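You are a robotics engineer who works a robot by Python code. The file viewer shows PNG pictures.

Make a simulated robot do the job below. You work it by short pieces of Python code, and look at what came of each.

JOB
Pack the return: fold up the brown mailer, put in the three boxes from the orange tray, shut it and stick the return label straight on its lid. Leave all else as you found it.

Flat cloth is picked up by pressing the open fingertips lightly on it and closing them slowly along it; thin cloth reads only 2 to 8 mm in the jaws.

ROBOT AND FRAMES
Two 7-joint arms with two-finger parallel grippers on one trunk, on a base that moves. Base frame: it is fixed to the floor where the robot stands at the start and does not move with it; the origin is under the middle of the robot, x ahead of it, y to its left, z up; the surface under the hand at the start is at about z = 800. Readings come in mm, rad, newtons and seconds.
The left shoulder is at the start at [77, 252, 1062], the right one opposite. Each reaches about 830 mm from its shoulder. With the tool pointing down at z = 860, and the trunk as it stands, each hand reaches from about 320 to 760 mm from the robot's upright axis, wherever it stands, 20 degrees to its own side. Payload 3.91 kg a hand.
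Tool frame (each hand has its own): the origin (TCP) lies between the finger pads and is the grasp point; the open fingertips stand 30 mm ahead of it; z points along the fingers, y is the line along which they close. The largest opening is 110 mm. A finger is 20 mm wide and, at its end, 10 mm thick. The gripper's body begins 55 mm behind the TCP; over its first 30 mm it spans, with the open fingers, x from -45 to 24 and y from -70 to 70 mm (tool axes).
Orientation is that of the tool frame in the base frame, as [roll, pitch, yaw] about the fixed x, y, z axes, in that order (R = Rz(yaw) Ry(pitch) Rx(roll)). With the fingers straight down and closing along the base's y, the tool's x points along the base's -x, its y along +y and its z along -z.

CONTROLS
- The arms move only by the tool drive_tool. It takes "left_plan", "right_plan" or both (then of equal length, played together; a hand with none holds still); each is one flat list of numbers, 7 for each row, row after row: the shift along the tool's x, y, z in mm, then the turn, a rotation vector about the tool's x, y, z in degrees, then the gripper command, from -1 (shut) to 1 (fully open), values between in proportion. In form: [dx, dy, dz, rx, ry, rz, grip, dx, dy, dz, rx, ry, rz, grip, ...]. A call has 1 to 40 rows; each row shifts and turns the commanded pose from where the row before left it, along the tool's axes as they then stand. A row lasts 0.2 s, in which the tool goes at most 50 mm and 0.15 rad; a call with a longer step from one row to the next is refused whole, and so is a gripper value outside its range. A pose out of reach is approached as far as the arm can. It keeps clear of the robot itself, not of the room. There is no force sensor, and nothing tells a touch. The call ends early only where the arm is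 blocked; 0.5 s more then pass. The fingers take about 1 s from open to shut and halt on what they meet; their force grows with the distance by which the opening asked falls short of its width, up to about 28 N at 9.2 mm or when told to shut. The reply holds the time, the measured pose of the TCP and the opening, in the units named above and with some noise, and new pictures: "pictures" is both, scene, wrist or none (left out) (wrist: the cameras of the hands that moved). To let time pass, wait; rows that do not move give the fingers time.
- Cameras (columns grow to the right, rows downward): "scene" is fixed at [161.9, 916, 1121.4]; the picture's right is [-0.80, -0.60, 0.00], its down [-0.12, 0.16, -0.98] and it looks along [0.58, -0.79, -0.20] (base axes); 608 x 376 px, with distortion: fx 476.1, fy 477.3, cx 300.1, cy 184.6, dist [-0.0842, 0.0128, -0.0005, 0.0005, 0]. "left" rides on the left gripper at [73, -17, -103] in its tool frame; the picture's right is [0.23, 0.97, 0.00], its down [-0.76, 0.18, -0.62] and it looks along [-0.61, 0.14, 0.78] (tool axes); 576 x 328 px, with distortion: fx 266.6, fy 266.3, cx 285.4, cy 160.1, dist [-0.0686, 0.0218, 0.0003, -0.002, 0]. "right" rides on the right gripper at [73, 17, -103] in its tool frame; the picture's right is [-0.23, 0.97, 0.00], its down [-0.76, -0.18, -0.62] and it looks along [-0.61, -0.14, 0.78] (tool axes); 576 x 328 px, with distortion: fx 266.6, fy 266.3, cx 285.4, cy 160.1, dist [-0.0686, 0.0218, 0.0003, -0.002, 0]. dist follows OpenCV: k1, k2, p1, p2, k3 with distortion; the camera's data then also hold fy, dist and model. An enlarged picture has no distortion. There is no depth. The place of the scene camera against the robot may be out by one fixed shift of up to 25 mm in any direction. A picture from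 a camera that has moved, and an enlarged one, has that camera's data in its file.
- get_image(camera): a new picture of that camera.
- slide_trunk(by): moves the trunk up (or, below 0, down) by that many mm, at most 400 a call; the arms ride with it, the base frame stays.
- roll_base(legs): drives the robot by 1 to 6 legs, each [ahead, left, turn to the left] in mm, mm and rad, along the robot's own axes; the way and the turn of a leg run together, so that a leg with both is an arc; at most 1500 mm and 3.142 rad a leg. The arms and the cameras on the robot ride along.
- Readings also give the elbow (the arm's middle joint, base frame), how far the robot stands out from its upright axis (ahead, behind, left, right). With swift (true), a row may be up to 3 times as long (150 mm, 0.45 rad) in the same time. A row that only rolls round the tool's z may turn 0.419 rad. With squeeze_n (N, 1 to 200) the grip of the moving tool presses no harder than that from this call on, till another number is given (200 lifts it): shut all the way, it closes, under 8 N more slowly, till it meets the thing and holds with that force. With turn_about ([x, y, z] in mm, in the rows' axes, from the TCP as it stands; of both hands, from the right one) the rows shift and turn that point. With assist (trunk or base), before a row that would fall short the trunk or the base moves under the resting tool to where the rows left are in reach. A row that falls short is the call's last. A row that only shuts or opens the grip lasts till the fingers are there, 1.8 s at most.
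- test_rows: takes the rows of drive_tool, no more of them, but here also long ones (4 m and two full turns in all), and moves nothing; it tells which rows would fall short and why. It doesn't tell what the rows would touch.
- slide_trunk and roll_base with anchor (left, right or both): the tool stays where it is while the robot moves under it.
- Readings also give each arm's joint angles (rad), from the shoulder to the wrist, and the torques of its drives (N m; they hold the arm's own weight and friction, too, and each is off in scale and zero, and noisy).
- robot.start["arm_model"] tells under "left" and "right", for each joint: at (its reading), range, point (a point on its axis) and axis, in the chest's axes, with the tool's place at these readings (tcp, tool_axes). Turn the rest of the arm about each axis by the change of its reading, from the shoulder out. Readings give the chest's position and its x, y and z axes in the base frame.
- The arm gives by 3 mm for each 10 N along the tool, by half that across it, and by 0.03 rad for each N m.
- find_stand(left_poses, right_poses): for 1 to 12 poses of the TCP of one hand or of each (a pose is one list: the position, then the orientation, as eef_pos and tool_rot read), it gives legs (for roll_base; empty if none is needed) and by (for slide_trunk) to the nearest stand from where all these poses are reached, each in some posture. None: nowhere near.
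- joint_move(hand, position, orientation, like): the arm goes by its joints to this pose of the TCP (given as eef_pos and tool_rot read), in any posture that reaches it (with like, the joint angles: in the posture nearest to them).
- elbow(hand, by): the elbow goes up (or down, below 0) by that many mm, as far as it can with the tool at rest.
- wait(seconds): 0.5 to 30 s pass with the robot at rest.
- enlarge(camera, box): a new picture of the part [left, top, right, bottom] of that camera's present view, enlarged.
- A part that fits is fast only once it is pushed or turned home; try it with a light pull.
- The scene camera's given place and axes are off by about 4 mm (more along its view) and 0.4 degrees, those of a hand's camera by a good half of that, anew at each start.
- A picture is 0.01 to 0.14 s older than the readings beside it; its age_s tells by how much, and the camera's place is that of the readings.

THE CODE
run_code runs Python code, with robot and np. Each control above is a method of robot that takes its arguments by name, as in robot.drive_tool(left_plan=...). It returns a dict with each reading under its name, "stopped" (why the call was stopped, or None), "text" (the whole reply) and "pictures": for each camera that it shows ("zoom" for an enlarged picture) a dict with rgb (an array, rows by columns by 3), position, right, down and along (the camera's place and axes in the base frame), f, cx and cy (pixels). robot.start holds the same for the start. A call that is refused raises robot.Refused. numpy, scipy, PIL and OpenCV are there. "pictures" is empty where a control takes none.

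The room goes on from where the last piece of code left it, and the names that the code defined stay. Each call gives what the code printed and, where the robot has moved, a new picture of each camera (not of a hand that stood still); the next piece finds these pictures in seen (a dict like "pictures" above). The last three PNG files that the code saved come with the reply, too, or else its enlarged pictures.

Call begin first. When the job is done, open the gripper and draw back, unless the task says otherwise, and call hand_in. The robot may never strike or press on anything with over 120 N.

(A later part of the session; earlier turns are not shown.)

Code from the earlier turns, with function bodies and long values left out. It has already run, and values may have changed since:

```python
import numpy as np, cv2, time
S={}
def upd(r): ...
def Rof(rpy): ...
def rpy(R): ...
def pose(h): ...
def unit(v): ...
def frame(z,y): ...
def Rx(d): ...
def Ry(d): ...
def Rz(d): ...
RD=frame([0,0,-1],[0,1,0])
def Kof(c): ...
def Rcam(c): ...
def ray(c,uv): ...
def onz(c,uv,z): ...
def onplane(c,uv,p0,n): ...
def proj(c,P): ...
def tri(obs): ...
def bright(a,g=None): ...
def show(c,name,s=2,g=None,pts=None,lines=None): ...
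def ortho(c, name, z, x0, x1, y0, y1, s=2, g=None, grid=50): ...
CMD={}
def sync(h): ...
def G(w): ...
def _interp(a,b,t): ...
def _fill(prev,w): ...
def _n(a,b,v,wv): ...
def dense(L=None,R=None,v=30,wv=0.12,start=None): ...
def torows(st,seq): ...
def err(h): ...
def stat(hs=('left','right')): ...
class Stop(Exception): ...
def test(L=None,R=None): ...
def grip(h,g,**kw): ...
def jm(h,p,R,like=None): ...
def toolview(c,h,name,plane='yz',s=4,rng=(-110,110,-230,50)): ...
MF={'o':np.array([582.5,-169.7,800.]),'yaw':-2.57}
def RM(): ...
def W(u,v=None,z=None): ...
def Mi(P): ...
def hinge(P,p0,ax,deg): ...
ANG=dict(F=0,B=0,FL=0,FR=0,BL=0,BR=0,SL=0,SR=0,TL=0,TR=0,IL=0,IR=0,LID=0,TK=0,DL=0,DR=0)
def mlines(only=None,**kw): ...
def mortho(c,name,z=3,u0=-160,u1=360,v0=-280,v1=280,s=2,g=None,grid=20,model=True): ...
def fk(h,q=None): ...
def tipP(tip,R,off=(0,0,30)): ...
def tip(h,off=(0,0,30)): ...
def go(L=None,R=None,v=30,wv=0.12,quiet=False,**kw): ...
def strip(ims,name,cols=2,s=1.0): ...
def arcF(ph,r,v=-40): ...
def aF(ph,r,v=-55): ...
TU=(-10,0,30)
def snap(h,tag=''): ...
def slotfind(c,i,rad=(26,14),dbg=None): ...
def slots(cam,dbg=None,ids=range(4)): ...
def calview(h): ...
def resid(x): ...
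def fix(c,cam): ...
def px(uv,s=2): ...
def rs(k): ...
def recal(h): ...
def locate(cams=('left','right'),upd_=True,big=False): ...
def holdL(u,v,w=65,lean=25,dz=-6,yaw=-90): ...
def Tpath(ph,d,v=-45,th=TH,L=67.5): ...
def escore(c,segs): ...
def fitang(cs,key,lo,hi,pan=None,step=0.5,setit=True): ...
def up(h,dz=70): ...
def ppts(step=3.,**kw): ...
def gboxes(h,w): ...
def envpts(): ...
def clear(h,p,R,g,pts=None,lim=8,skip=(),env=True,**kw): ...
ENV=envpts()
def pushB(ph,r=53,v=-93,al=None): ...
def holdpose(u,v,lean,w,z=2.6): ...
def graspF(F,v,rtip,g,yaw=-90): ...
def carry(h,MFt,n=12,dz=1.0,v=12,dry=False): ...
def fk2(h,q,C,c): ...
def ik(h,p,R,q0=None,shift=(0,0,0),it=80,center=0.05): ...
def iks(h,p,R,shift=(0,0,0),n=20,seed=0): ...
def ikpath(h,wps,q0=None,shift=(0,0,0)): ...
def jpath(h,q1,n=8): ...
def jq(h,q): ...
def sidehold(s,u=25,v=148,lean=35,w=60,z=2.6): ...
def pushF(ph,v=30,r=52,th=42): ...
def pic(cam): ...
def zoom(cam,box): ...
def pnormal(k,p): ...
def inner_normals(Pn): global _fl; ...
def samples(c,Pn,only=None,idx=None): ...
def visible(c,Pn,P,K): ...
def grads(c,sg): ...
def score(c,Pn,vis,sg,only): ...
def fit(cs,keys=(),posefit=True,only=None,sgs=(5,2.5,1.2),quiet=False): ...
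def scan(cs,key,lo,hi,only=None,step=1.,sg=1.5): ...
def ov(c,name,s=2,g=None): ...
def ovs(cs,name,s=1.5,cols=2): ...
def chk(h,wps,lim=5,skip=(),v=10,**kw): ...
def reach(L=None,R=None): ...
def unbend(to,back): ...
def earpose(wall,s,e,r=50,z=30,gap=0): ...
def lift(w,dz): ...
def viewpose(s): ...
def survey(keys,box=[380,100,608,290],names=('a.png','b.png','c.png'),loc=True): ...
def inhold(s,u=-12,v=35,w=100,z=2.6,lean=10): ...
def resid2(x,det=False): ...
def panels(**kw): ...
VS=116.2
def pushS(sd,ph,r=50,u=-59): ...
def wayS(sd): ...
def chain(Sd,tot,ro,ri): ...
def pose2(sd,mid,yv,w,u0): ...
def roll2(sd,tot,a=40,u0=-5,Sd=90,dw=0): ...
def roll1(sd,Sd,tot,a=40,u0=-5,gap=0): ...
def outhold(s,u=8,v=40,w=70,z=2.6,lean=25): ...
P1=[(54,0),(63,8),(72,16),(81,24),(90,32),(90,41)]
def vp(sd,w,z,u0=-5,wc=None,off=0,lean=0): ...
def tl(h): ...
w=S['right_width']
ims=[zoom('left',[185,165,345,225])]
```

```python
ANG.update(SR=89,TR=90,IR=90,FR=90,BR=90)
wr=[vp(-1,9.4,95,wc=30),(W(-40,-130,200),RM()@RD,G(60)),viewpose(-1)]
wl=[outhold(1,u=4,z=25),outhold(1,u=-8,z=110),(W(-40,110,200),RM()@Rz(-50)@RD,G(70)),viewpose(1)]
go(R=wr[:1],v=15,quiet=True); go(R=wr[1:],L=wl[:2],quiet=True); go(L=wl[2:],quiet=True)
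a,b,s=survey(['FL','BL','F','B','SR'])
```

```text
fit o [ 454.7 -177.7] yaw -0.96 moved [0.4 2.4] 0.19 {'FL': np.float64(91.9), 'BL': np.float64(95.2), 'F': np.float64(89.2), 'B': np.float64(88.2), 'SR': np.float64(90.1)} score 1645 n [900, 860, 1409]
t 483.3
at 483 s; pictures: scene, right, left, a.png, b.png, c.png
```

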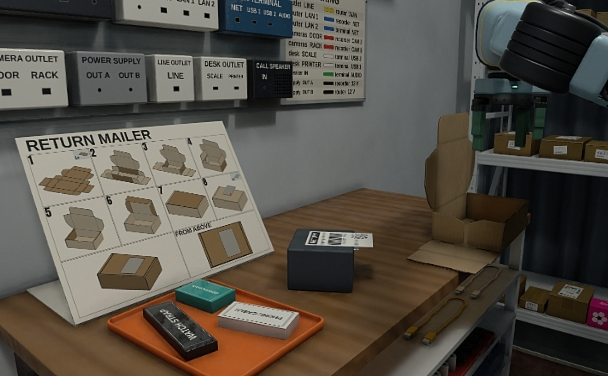

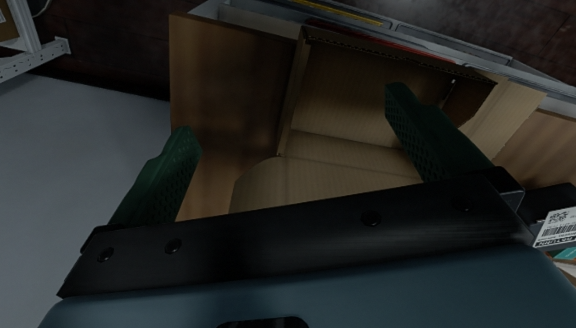

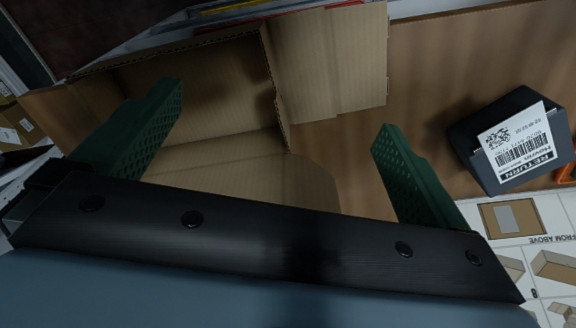

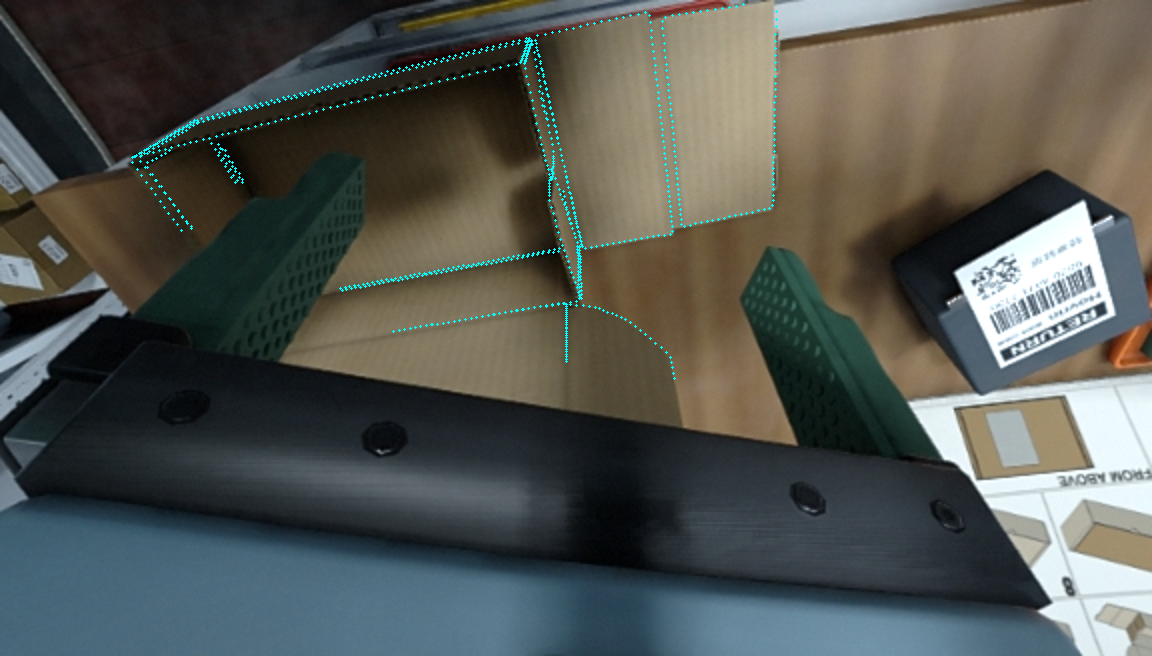

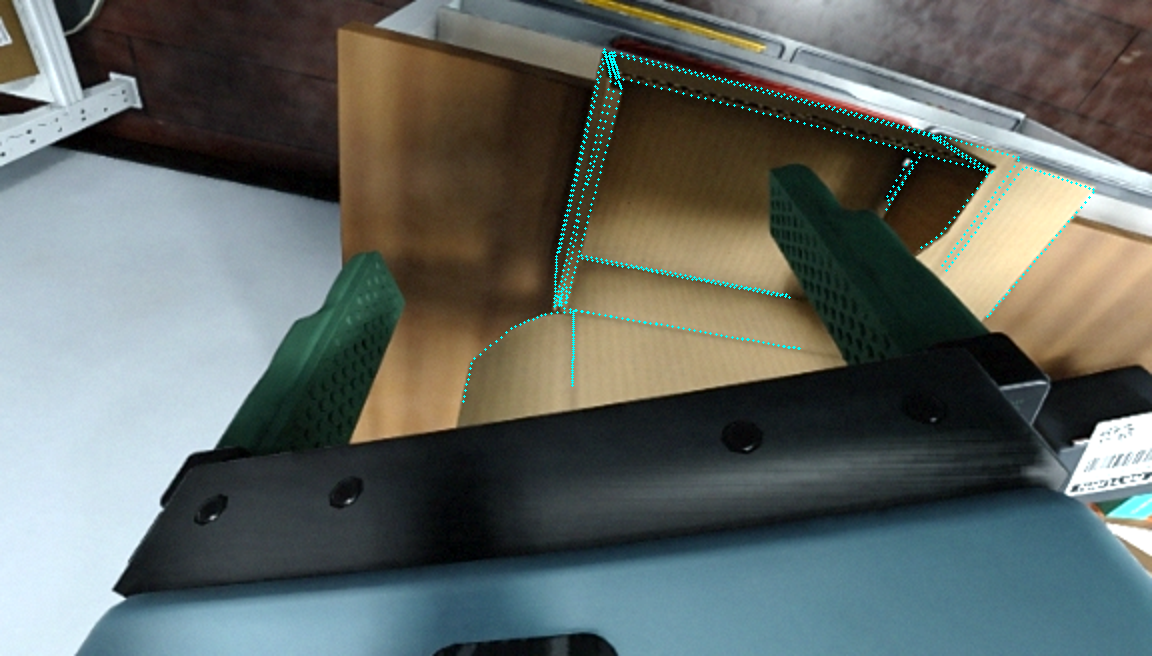

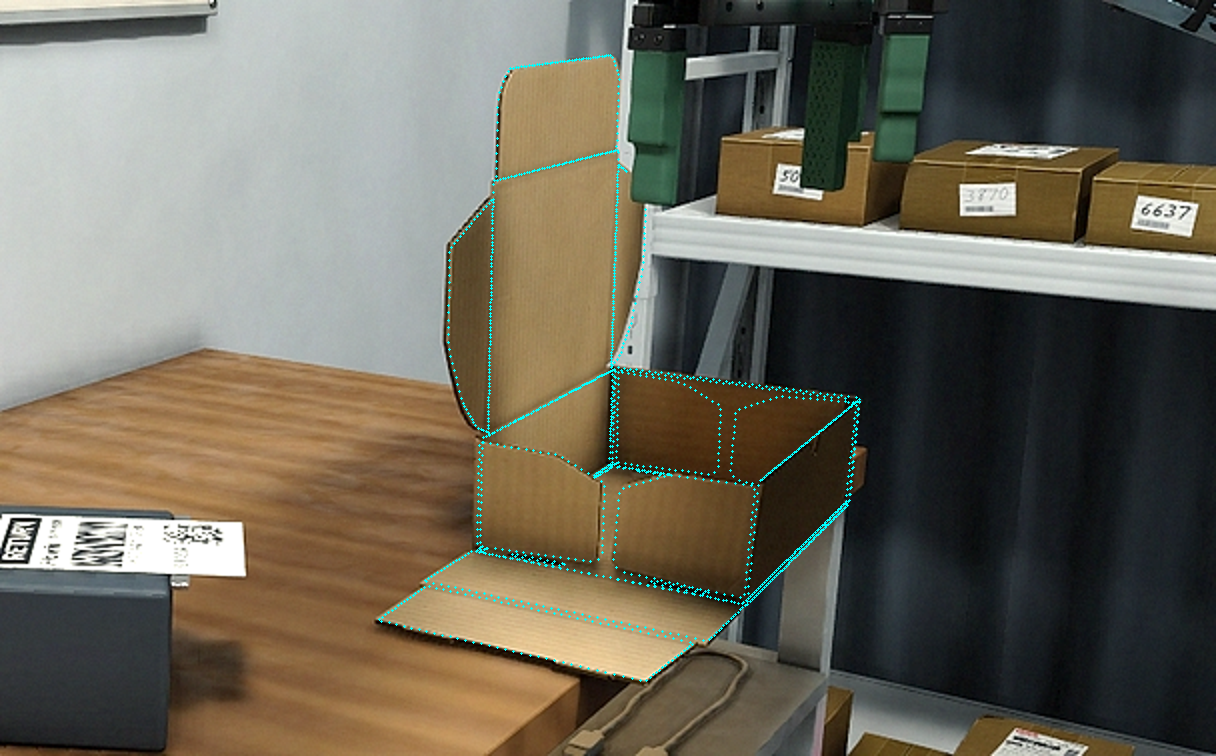

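```python
import inspect
a,b,s=survey(['SL','F','B'])
print(MF,ANG); stat(['left','right']); print(S.keys())
```

```text
fit o [ 454.9 -177.7] yaw -0.97 moved [ 1.2 -0.5] 0.19 {'SL': np.float64(0.3), 'F': np.float64(89.2), 'B': np.float64(88.4)} score 1641 n [906, 851, 1402]
t 483.3
{'o': array([ 454.86, -177.68,  800.  ]), 'yaw': np.float64(-0.966)} {'F': np.float64(89.24), 'B': np.float64(88.40799999999999), 'FL': np.float64(91.91999999999999), 'FR': 90, 'BL': np.float64(95.18), 'BR': 90, 'SL': np.float64(0.33999999999999964), 'SR': np.float64(90.08), 'TL': 0, 'TR': 90, 'IL': 0, 'IR': 90, 'LID': 0.0, 'TK': 0, 'DL': 0, 'DR': 0}
L p [ 396.2  -41.6 1049.2] err [-1.3  0.5 -0.8] aerr [ 0.1 -0.2  0.2] w 110.4 q [ 2.55  0.61 -1.59  1.8   1.96 -1.71  0.81] elb [ 277.  235. 1186.]
R p [ 391.  -310.8 1049.9] err [-2.1  1.3 -0.1] aerr [-0.1 -0.1  0.1] w 109.7 q [ 2.66  0.54 -1.74  1.75  2.04 -1.6   0.71] elb [ 235. -576. 1217.]
dict_keys(['stopped', 'time', 'left_eef_pos', 'left_tool_rot', 'left_width', 'left_joint angles', 'left_joint torques', 'left_elbow', 'right_eef_pos', 'right_tool_rot', 'right_width', 'right_joint angles', 'right_joint torques', 'right_elbow', 'trunk travel left (down, up)', 'robot x, y, heading', 'stands out', 'chest position', 'chest axes', 'arm_model', "left joints allow a turn about the tool's z of", "right joints allow a turn about the tool's z of", 'right hand out of reach, approached as far as the arm can'])
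at 483 s; pictures: a.png, b.png, c.png
```

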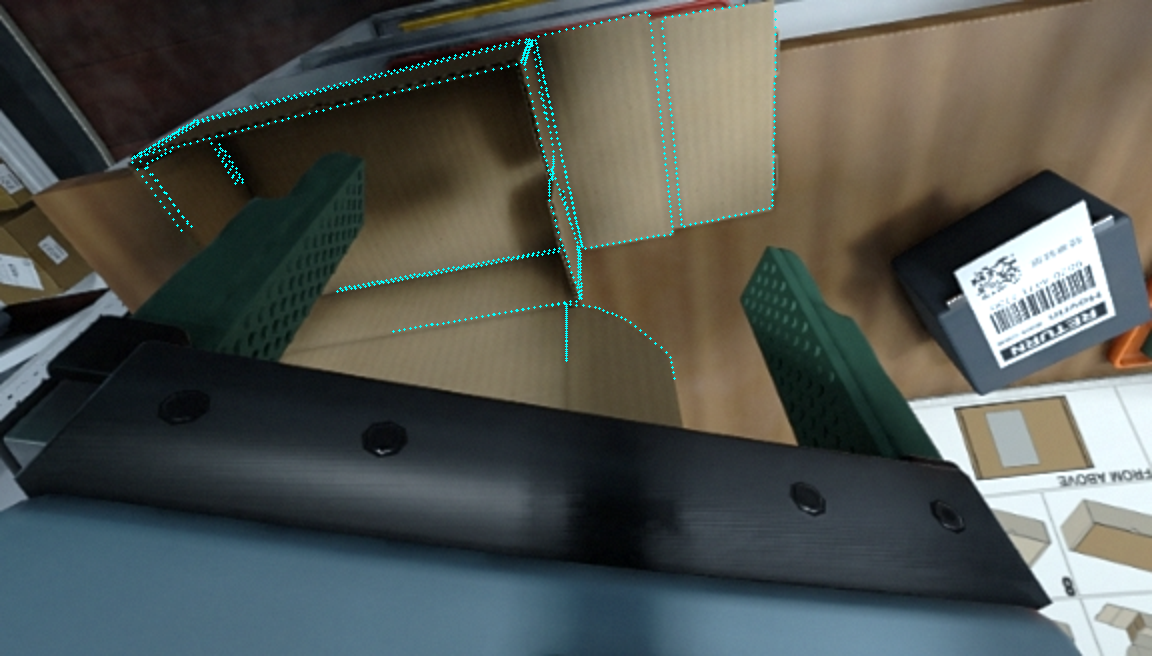

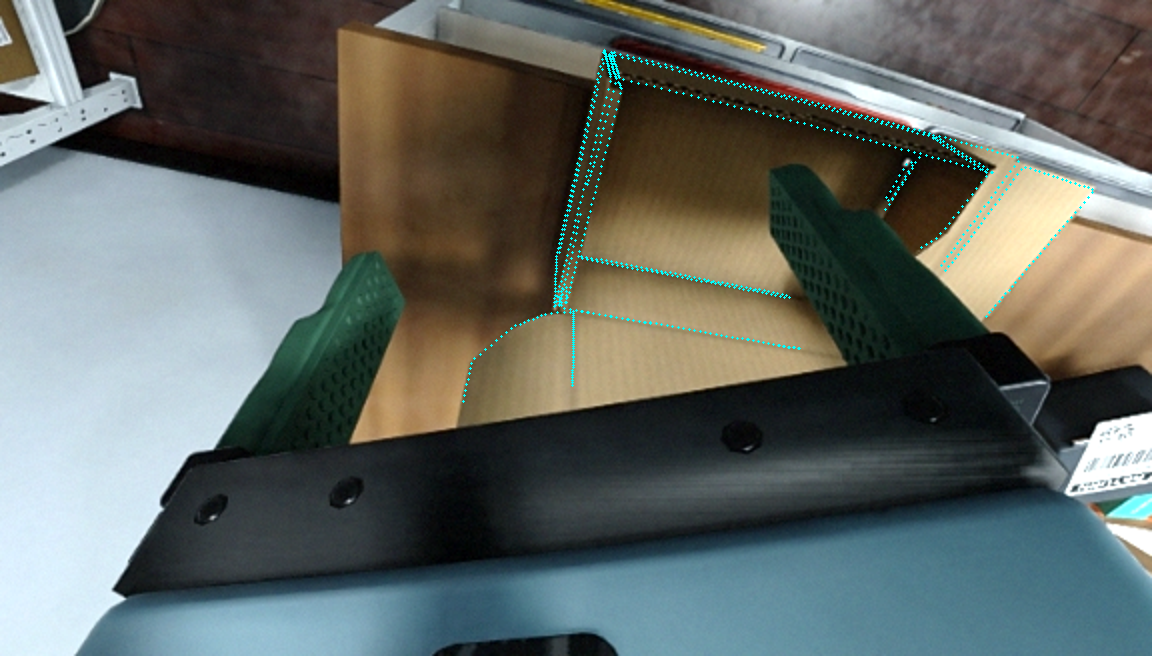

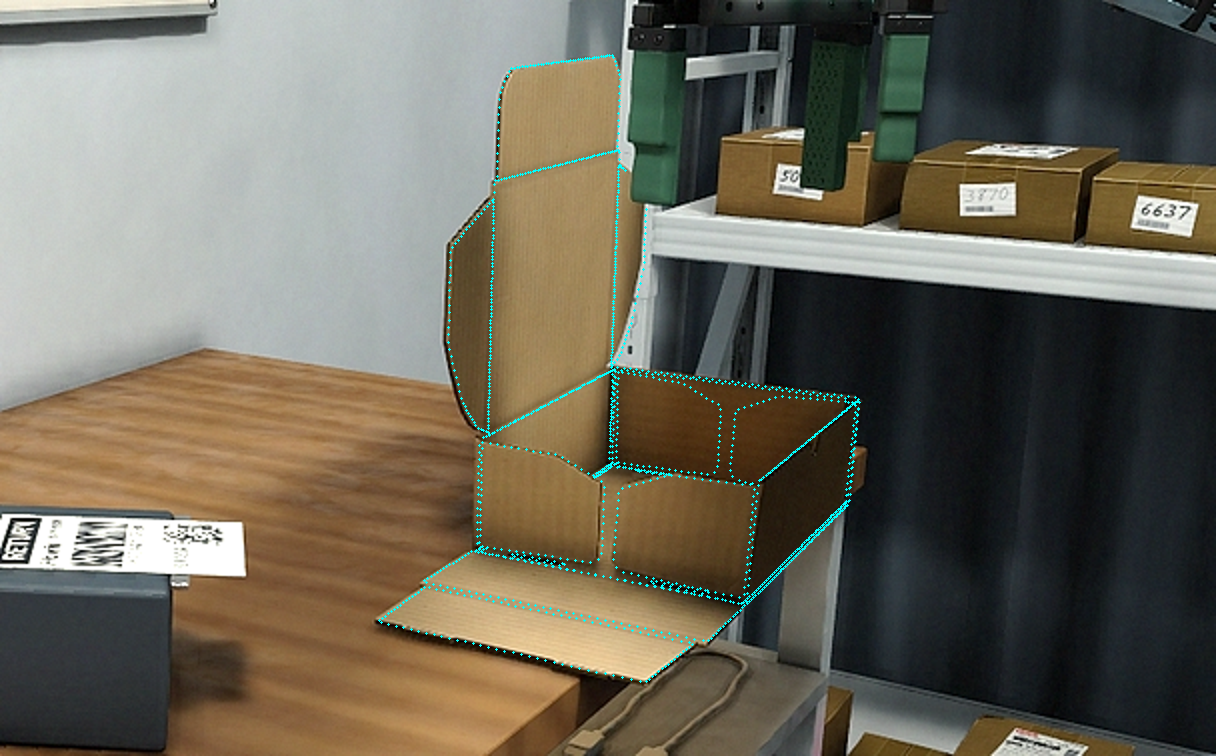

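```python
s=pic('scene'); show(s,'a.png')
z=zoom('scene',[440,220,608,376]); show(z,'b.png')
print(S['stands out'],S['robot x, y, heading'],S['chest position'],S['trunk travel left (down, up)'])
for w in wayS(1): print(tip:=None) if False else print(np.round(w[0]+w[1]@[0,0,30],1))
print(np.round(pushS(1,0)[0],1))
```

```text
[528.0, 310.0, 482.0, 465.0] [-80.7, -166.8, -0.039] [-25.1, -166.9, 1078.2] [-330.0, 184.0]
[353.1  14.1 890. ]
[355.1  14.  755. ]
[366.    8.8 750. ]
[370.7  -1.4 760. ]
[396.5 -10.6 782. ]
[370.   -6.  787.4]
at 483 s; pictures: a.png, b.png
```

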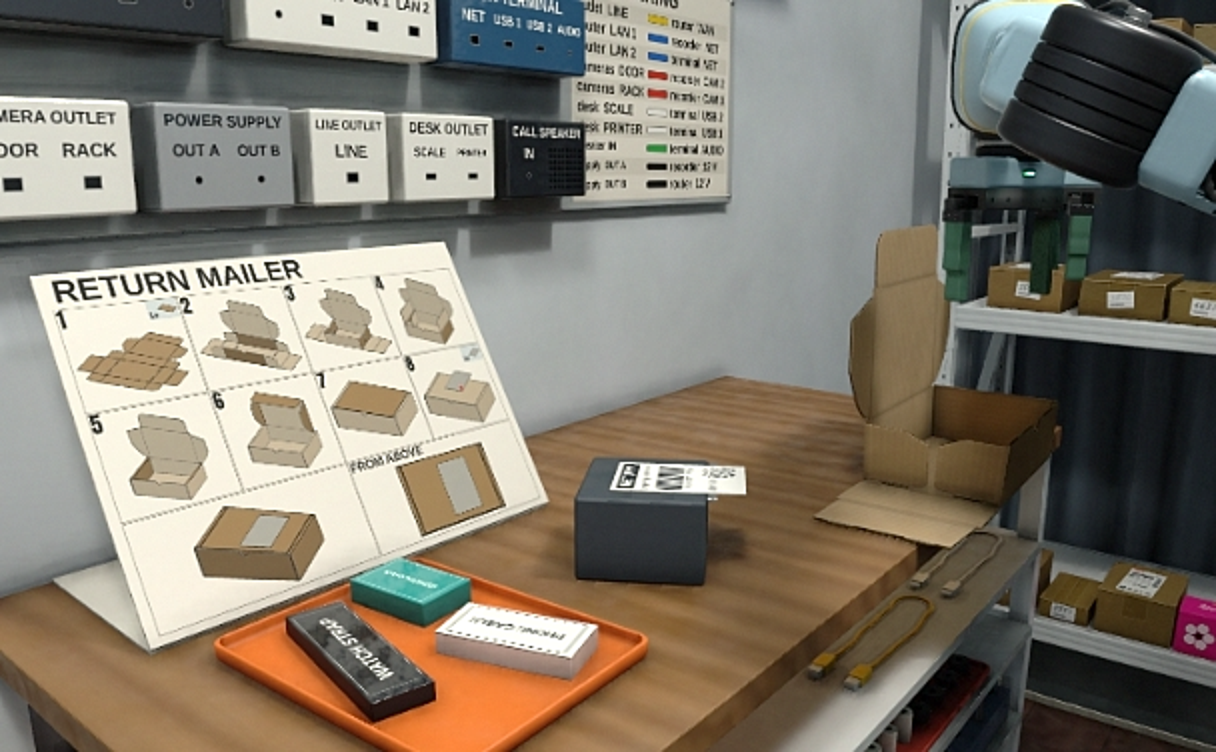

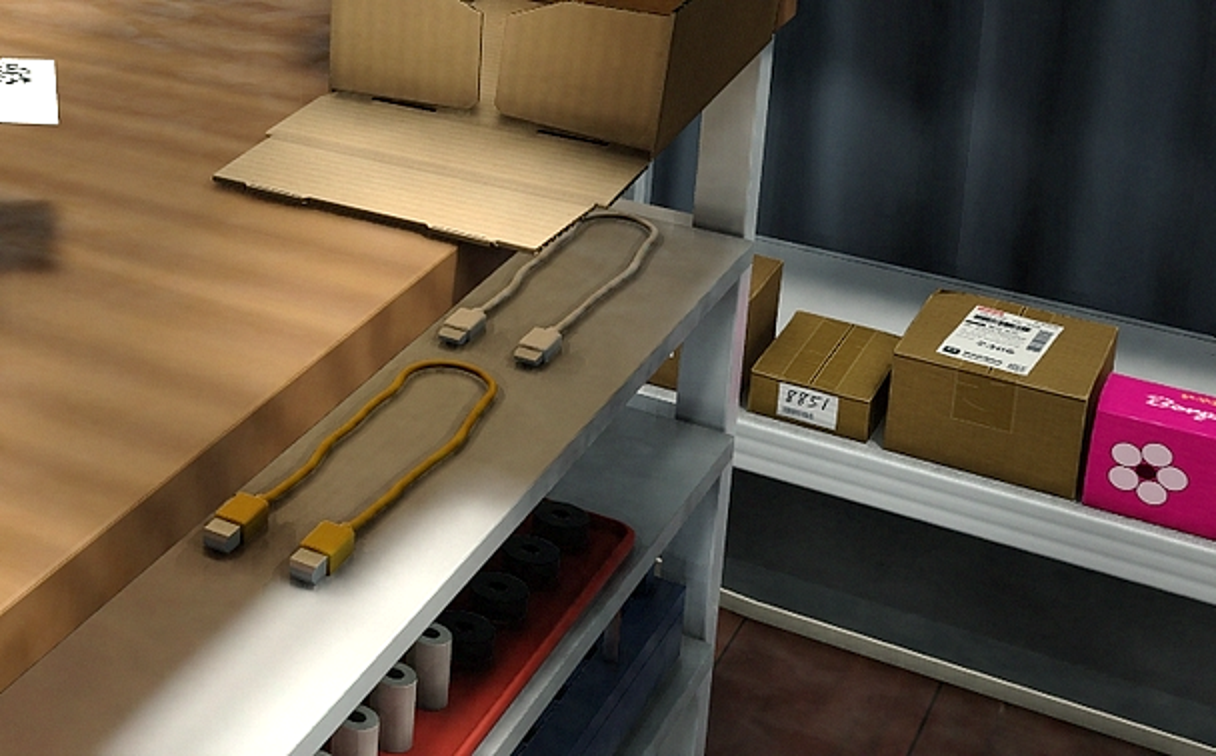

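```python
sd=1
wS=wayS(sd)
chk('left',wS)
print(reach(L=wS+[pushS(sd,ph) for ph in range(0,94,10)]))
an=[inhold(-1,u=-25,v=-5,z=110),inhold(-1,u=-25,v=-5,z=15),inhold(-1,u=-25,v=-5,z=-8)]
chk('right',an); print(reach(R=an))
for ph in (0,30,60,93): print(ph,clear('left',*pushS(sd,ph),SL=ph))
for z in (-9,):
    for kw in (dict(u=4),dict(u=4,lean=20,v=35),dict(u=4,lean=25,v=30)):
        print(kw,clear('right',*outhold(-1,z=2.6,**kw),SL=90))
for t in (50,90,130,160): print(t,clear('left',*roll2(sd,t,dw=-2),SL=90,lim=15), np.round(roll2(sd,t)[0]))
for p in P1: print(p,clear('left',*roll1(sd,*p),SL=p[0],lim=15), np.round(roll1(sd,*p)[0]))
```

```text
chk left {}
True
chk right {('tip+', 'base'): -4.2, ('tip-', 'base'): -4.8, ('tip+', 'table'): -4.5, ('tip-', 'table'): -3.7}
True
0 [('tip+', 'SL', 2.7), ('tip-', 'SL', 2.6)]
30 [('tip+', 'SL', 2.5), ('tip-', 'SL', 2.5)]
60 [('tip+', 'SL', 2.5), ('tip-', 'SL', 2.5)]
93 [('tip+', 'F', 3.5), ('tip-', 'F', 3.6), ('tip+', 'FL', 3.4), ('tip-', 'FL', 3.8), ('tip+', 'SL', 2.7), ('tip-', 'SL', 2.6)]
{'u': 4} [('tip+', 'base', 0.8), ('tip-', 'base', 0.8), ('wrist', 'LID', 14.1), ('wrist', 'TK', 16.0), ('wrist', 'DR', 11.9), ('tip+', 'table', 2.8), ('tip-', 'table', 2.6)]
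{'u': 4, 'lean': 20, 'v': 35} [('tip+', 'base', 0.2), ('tip-', 'base', 0.2), ('wrist', 'LID', 11.9), ('wrist', 'TK', 12.0), ('wrist', 'DR', 12.2), ('tip+', 'table', 3.1), ('tip-', 'table', 2.7)]
{'u': 4, 'lean': 25, 'v': 30} [('tip+', 'base', 0.3), ('tip-', 'base', 0.3), ('wrist', 'LID', 12.2), ('wrist', 'TK', 13.6), ('wrist', 'DR', 11.7), ('tip+', 'table', 2.8), ('tip-', 'table', 3.0)]
50 [('tip+', 'FL', 7.5), ('tip+', 'BL', 11.7), ('tip+', 'SL', 2.3), ('tip-', 'IL', 4.7), ('fin-', 'IL', -7.2)] [452. -50. 879.]
90 [('tip+', 'FL', 7.2), ('tip+', 'BL', 11.4), ('tip+', 'SL', 2.1), ('fin-', 'IL', -6.7), ('car-', 'IL', -0.7), ('body', 'IL', 7.6)] [452. -62. 874.]
130 [('tip+', 'FL', 7.0), ('tip+', 'BL', 11.2), ('tip+', 'SL', 2.0), ('fin+', 'SL', 14.0), ('fin-', 'IL', 3.7), ('car-', 'IL', -2.3), ('body', 'IL', -15.5), ('bump', 'IL', -9.7)] [452. -67. 866.]
160 [('tip+', 'FL', 6.9), ('fin+', 'FL', 11.9), ('tip-', 'FL', 9.8), ('fin-', 'FL', 9.9), ('tip+', 'BL', 11.2), ('tip-', 'BL', 6.3), ('fin-', 'BL', 9.5), ('tip+', 'SL', 1.9), ('fin+', 'SL', 6.7), ('tip-', 'SL', 14.3), ('fin-', 'SL', 12.8), ('fin+', 'IL', 9.6), ('fin-', 'IL', 6.3), ('car-', 'IL', 4.7), ('body', 'IL', -24.7), ('bump', 'IL', -10.4), ('cam', 'IL', 10.1)] [452. -66. 861.]
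(54, 0) [('tip-', 'IL', 1.0), ('fin-', 'IL', 13.0), ('tip+', 'table', 7.6)] [454.  58. 866.]
(63, 8) [('tip-', 'IL', -4.1), ('fin-', 'IL', 10.9)] [453.  36. 880.]
(72, 16) [('tip-', 'IL', -4.0), ('fin-', 'IL', 7.2)] [453.  12. 889.]
(81, 24) [('tip-', 'IL', -4.5), ('fin-', 'IL', 2.0)] [453. -15. 891.]
(90, 32) [('tip+', 'SL', 13.3), ('tip-', 'IL', -3.6), ('fin-', 'IL', -0.4)] [452. -39. 887.]
(90, 41) [('tip+', 'FL', 13.0), ('tip+', 'SL', 7.7), ('tip-', 'IL', 0.6), ('fin-', 'IL', -4.6)] [452. -45. 883.]
at 483 s; pictures: scene
```

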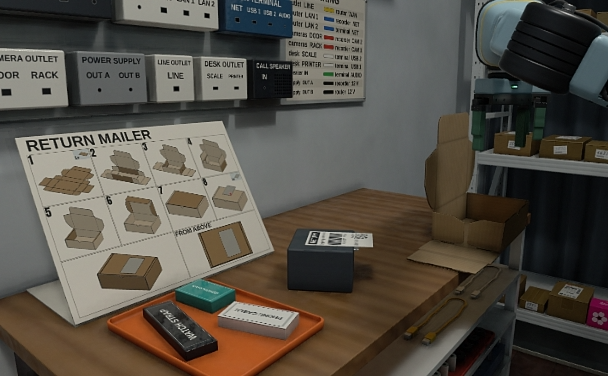

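```python
st=roll1(sd,54,0); print(np.round(st[0]),np.round(st[1],2),'wrist',np.round(st[0]+RM()@[0,16,4]-190*st[1][:,2]), ENV.keys())
go(L=wS[:2],R=[an[0],an[0]],v=35,wv=0.13)
go(R=[an[1]],v=30)
go(R=[an[2]],v=10)
go(L=wS[2:],v=20,wv=0.13)
a=pic('left'); ov(a,'a.png'); s=zoom('scene',[380,150,608,330]); ov(s,'b.png')
```

```text
[454.  58. 866.] [[-1.    0.01 -0.02]
 [ 0.02  0.42 -0.91]
 [ 0.   -0.91 -0.42]] wrist [457. 246. 950.] dict_keys(['table', 'disp'])
L p [346.1  14.9 782.6] err [-1.2  0.7 -1.4] aerr [ 0.1 -0.   0.2] w 0.0 q [ 2.16  0.86 -1.95  2.31  1.06 -1.29  1.58] elb [ 255.  304. 1056.]
R p [ 432.7 -171.1  941.9] err [-1.9  1.2  0.6] aerr [-0.2 -0.   0.5] w 100.0 q [ 2.55  0.14 -1.88  1.59  1.81 -1.3   1.35] elb [ 288. -457. 1188.]
R p [ 433.2 -170.1  846.9] err [-1.4  2.2  0.6] aerr [-0.2 -0.   0.5] w 100.0 q [ 2.4   0.11 -1.98  1.61  1.65 -1.17  1.42] elb [ 304. -446. 1139.]
R p [ 432.3 -171.5  834.2] err [-2.3  0.8 10.9] aerr [ 0.1 -0.5  0.3] w 99.5 q [ 2.39  0.1  -2.02  1.6   1.64 -1.12  1.44] elb [ 307. -438. 1137.]
L p [366.3  -6.  779. ] err [-0.7 -0.  -0.4] aerr [ 0.3 -0.1  0. ] w 0.0 q [ 1.46  0.82 -2.    2.17 -1.06 -1.58  1.95] elb [198. 298. 900.]
at 492 s; pictures: scene, right, left, a.png, b.png
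```

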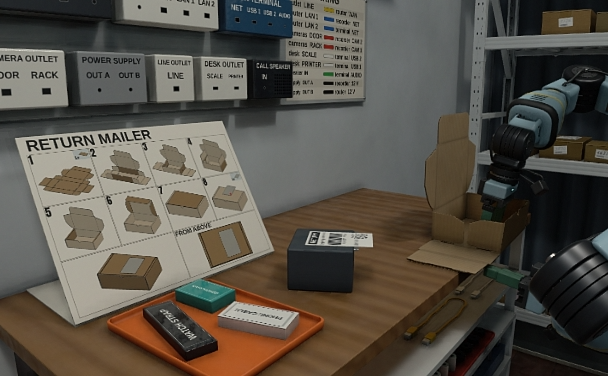

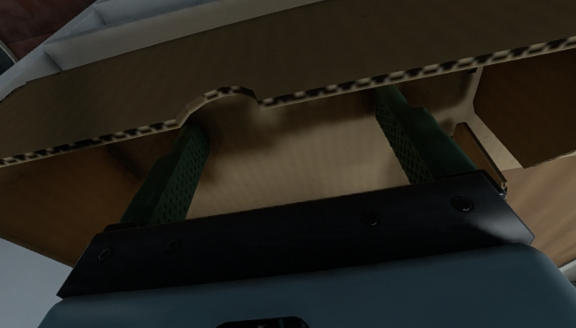

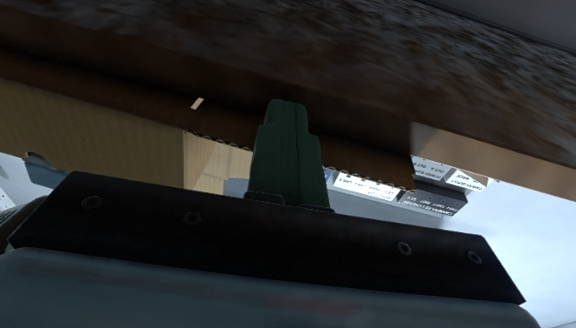

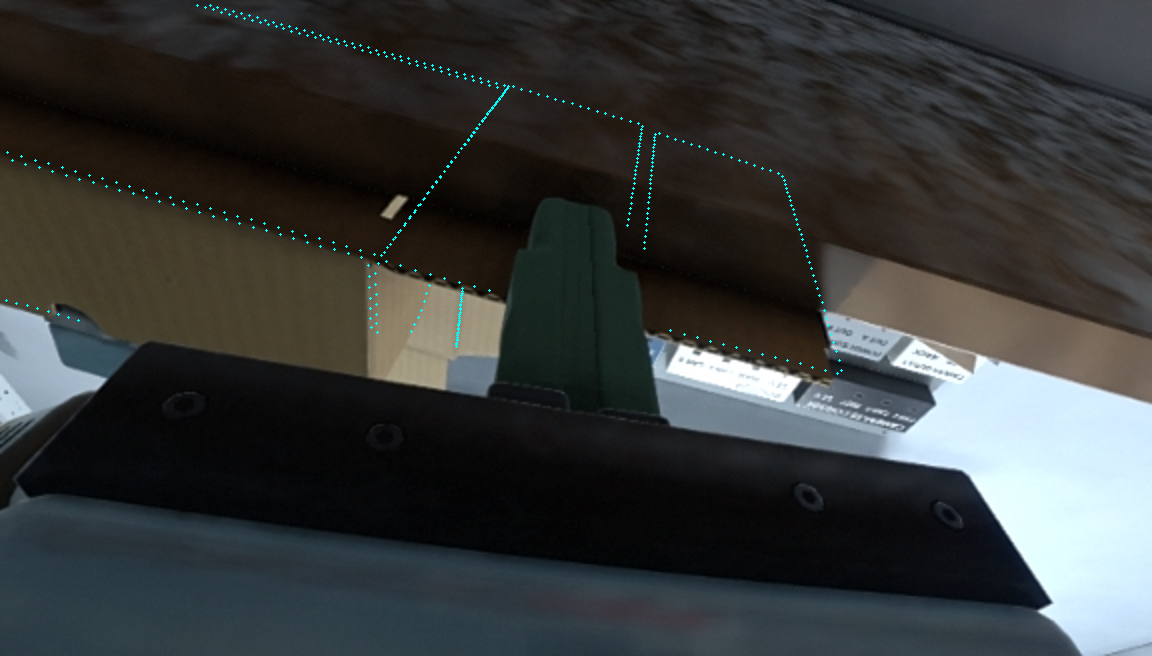

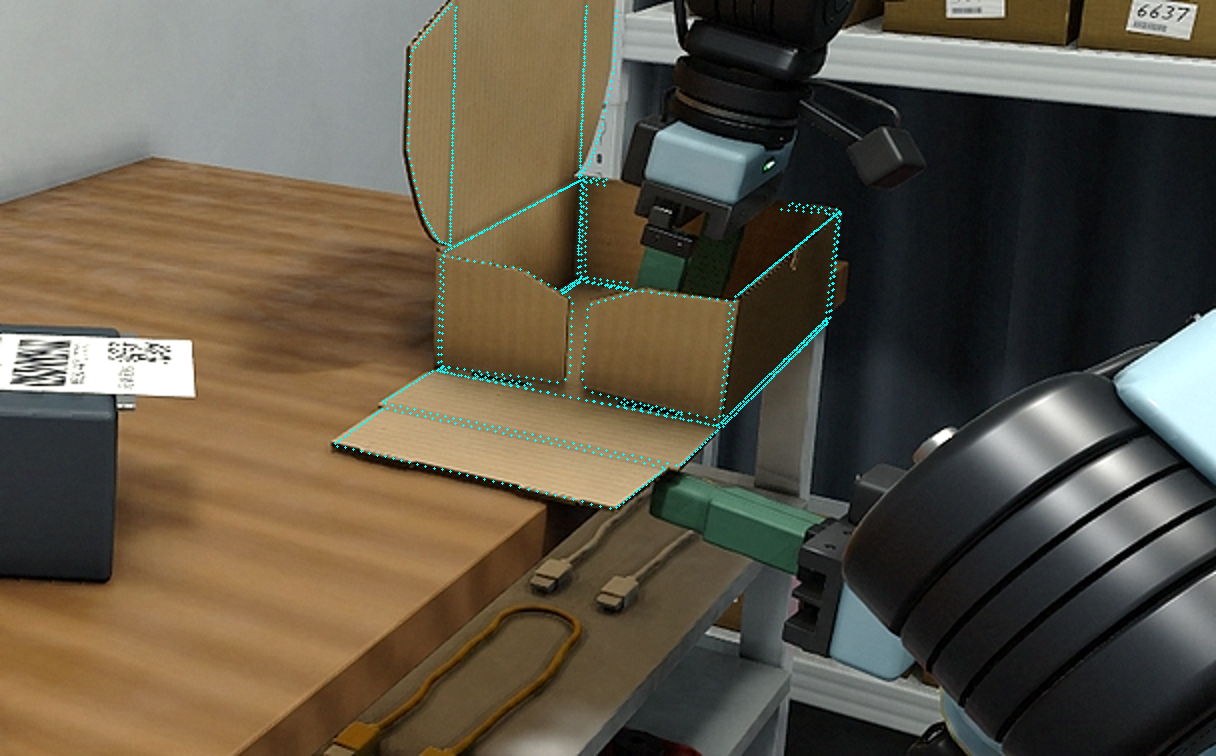

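```python
go(L=[pushS(sd,ph) for ph in np.linspace(0,93,20)],v=8,wv=0.08)
s=zoom('scene',[380,130,608,310]); ANG['SL']=90; ov(s,'a.png')
go(L=[pushS(sd,ph) for ph in np.linspace(88,38,10)],v=10,wv=0.1)
s=zoom('scene',[380,130,608,310]); ANG['SL']=54; print(scan([s],'SL',35,75)); ov(s,'b.png')
```

```text
EXTRA {'left hand out of reach, approached as far as the arm can': 'row 34 (row 34: joint 4 at its end (1 is at the shoulder); short by 4.0 mm and 0.035 rad)'}
STOPPED None
L p [371.4 -30.  852.8] err [ 0.1 18.1 -9. ] aerr [-17.   -2.    0.7] w 0.0 q [ 1.94  0.81 -2.1   2.51 -0.36 -1.57  0.57] elb [255. 294. 998.]
Traceback (most recent call last):
  File "code103", line 1, in <module>
    go(L=[pushS(sd,ph) for ph in np.linspace(0,93,20)],v=8,wv=0.08)
    ~~^^^^^^^^^^^^^^^^^^^^^^^^^^^^^^^^^^^^^^^^^^^^^^^^^^^^^^^^^^^^^
  File "code17", line 14, in go
    raise Stop()
Stop
at 499 s; pictures: scene, left
```

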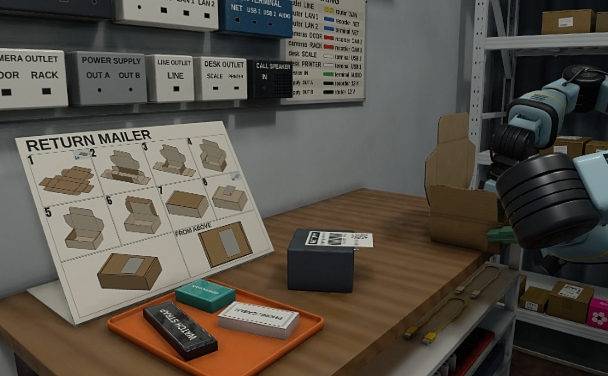

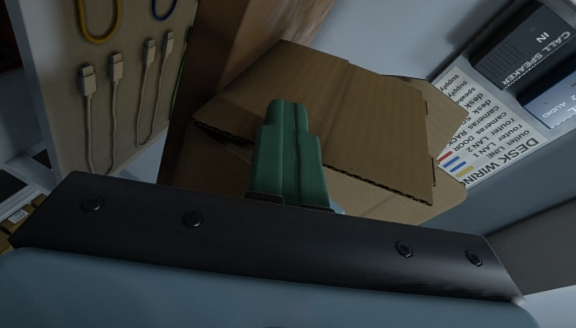

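```python
def pushS2(sd,ph,r=50,u=-59,ga=6,al=8):
    a=np.radians(ph); w=np.array([0,sd*np.cos(a),np.sin(a)]); no=np.array([0,sd*np.sin(a),-np.cos(a)])
    al=np.radians(al); ga=np.radians(ga)
    back=unit(np.array([-1,0,0])*np.cos(al)+no*np.sin(al)+w*np.tan(ga))
    z=-back; x=unit(no-z*(no@z)); y=np.cross(z,x); R=RM()@np.c_[x,y,z]
    return tipP(W(np.array([u,sd*VS,1.3])+w*r+no*1.3),R,TU),R,-1
tp=Mi(tip('left',TU)) if callable(tip) else None
print(tip,tp)
```

```text
<function tip at 0x7fa764083060> [-58.77 130.92  47.61]
at 499 s; pictures: none, as the robot has not moved
```

```python
wp=[pushS2(sd,74,ga=10)]+[pushS2(sd,ph,ga=g) for ph,g in zip(np.linspace(78,93,5),(8,6,5,5,5))]
for w in wp[::2]: print(clear('left',*w,SL=80,skip=[('tip','SL')]))
if reach(L=wp):
    go(L=wp,v=8,wv=0.08)
    s=zoom('scene',[380,130,608,310]); ANG['SL']=90; ov(s,'a.png'); a=pic('left'); ov(a,'b.png')
```

```text
[]
[]
[('tip+', 'F', 7.1), ('tip-', 'F', 6.8), ('tip+', 'FL', 7.0), ('tip-', 'FL', 6.9)]
L p [370.  -45.6 854.3] err [ 0.2  1.8 -0.2] aerr [0.1 0.1 0. ] w 0.0 q [ 1.8   0.7  -2.07  2.43 -0.58 -1.75  0.21] elb [263. 267. 960.]
at 501 s; pictures: scene, left, a.png, b.png
```

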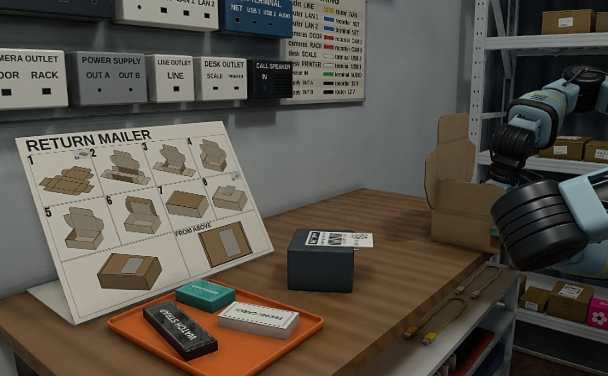

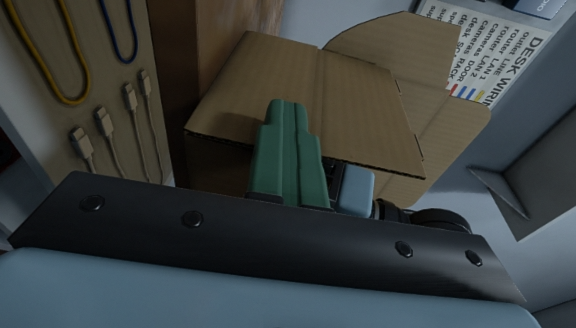

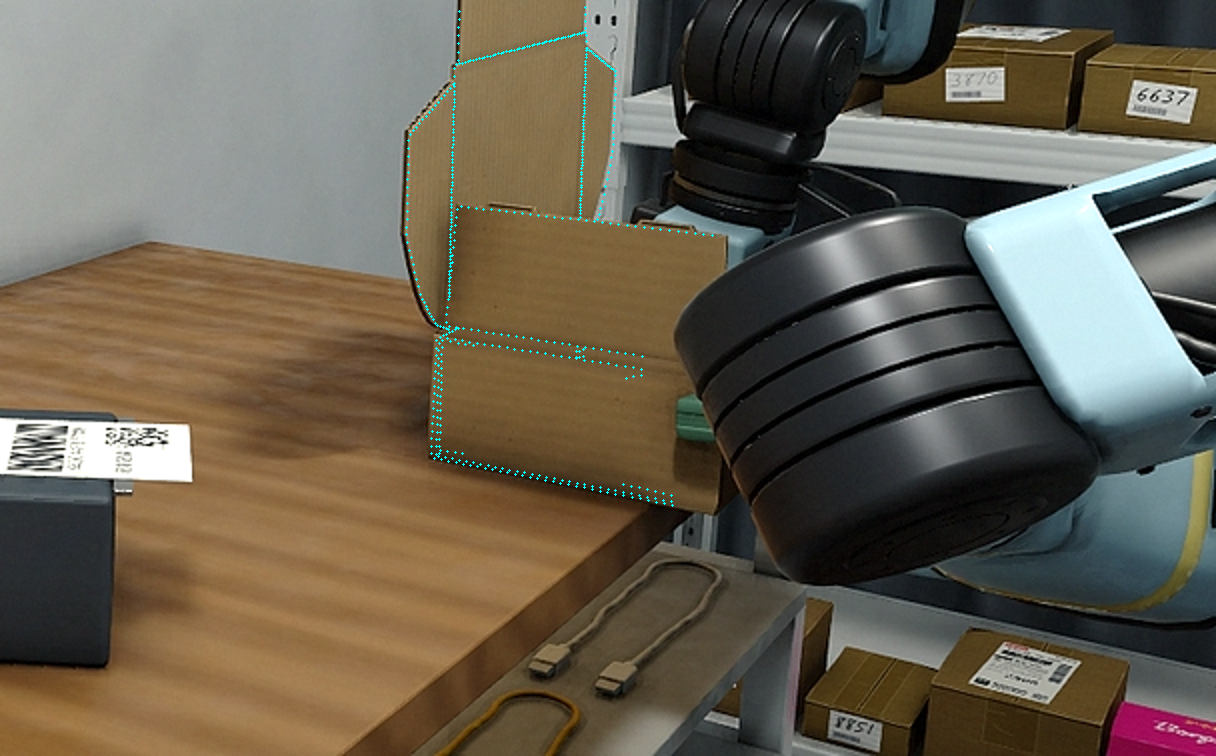

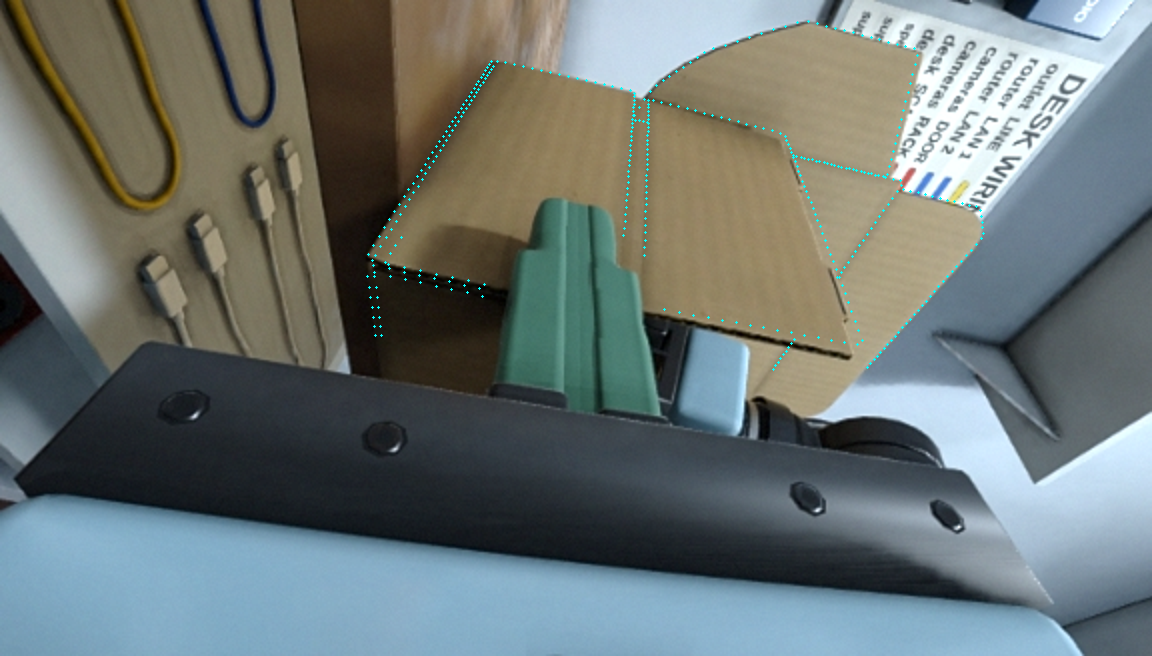

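```python
go(L=[pushS2(sd,ph,ga=g) for ph,g in zip(np.linspace(88,38,10),np.linspace(5,13,10))],v=10,wv=0.1)
s=zoom('scene',[380,130,608,310]); ANG['SL']=54; print(scan([s],'SL',35,75)); ov(s,'a.png')
p,R,_=CMD['left']
R1=RM()@Rz(-sd*25)@Ry(-55)@RD; R2=RM()@Rx(-sd*35)@Ry(-20)@RD
st=roll1(sd,54,0); st=(st[0]+RM()@[0,sd*16,4],st[1],st[2]); pre=(st[0]+RM()@[-30,sd*20,20],st[1],st[2])
ret=[(p+RM()@[-22,sd*15,-12],R,-1),(tipP(W(-92,sd*215,-10),R1),R1,-1),(tipP(W(-95,sd*240,70),R2),R2,-1),pre,st]
chk('left',ret); print(reach(L=ret))
```

```text
L p [371.4  -6.  824.3] err [0.3 0.2 0.3] aerr [-0.1 -0.2 -0.1] w 0.0 q [ 1.61  0.97 -1.98  2.37 -0.89 -1.37  1.24] elb [196. 333. 943.]
scan SL 52.0 55.5 med 46.6
52.0
chk left {}
left hand would fall short: row 3, 4, 5, 6 (row 3: joint 4 at its end (1 is at the shoulder); short by 20.0 mm and 0.401 rad; another posture of the arm reaches the last pose; with assist the robot looks for a place from which the rows are in reach)
False
at 503 s; pictures: scene, left, a.png
```

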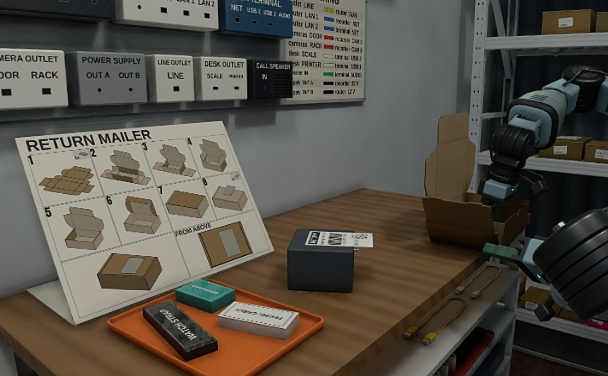

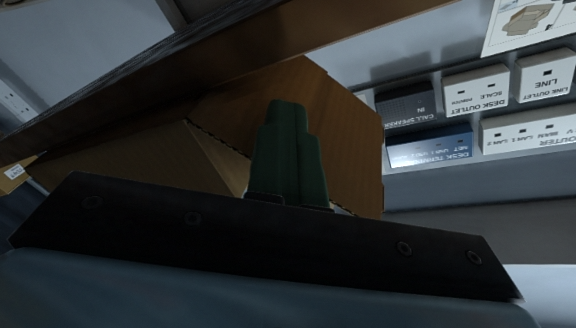

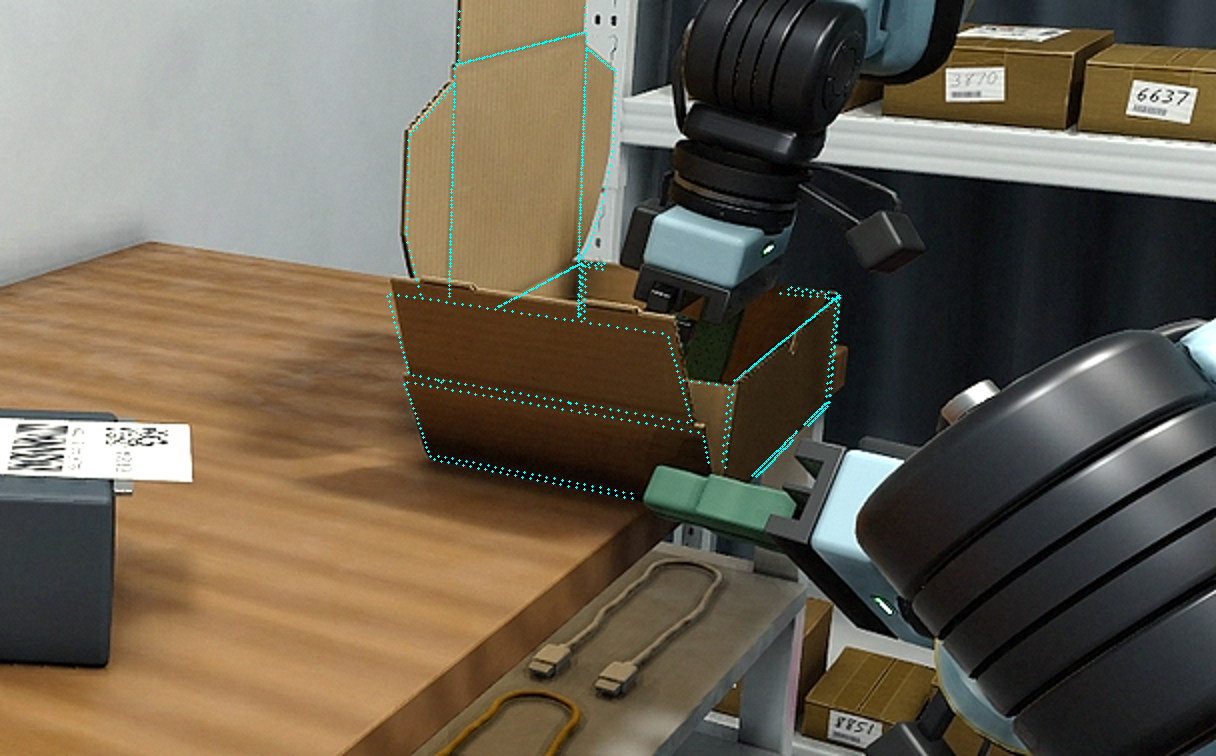

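```python
ANG['SL']=57; ov(s,'a.png')
Rv=RM()@Ry(-15)@RD; Rh=RM()@Ry(-55)@RD
st=roll1(sd,57,0); st=(st[0]+RM()@[0,sd*16,4],st[1],st[2]); pre=(st[0]+RM()@[-30,sd*20,20],st[1],st[2])
ret=[(p+RM()@[-18,sd*15,-25],R,-1),(tipP(W(-92,sd*200,-50),Rh),Rh,-1),(tipP(W(-103,sd*215,-45),Rv),Rv,-1),(tipP(W(-98,sd*245,60),R2),R2,-1),pre,st]
chk('left',ret); print(reach(L=ret)); print(reach(L=ret+[roll1(sd,*q) for q in P1]+[roll2(sd,t,dw=-2) for t in range(50,161,20)]))
am=[inhold(-1,u=-25,v=-5,z=25),inhold(-1,u=-20,v=20,w=70,z=95),outhold(-1,u=-8,z=90),outhold(-1,u=4,z=15),outhold(-1,u=4,z=-9)]
chk('right',am); print(reach(R=am))
```

```text
chk left {}
True
True
chk right {('tip+', 'base'): -3.7, ('tip-', 'base'): -4.7, ('tip+', 'table'): -3.4, ('tip-', 'table'): -3.3, ('wrist', 'LID'): 13.8, ('wrist', 'DR'): 11.4}
True
at 503 s; pictures: scene, a.png
```

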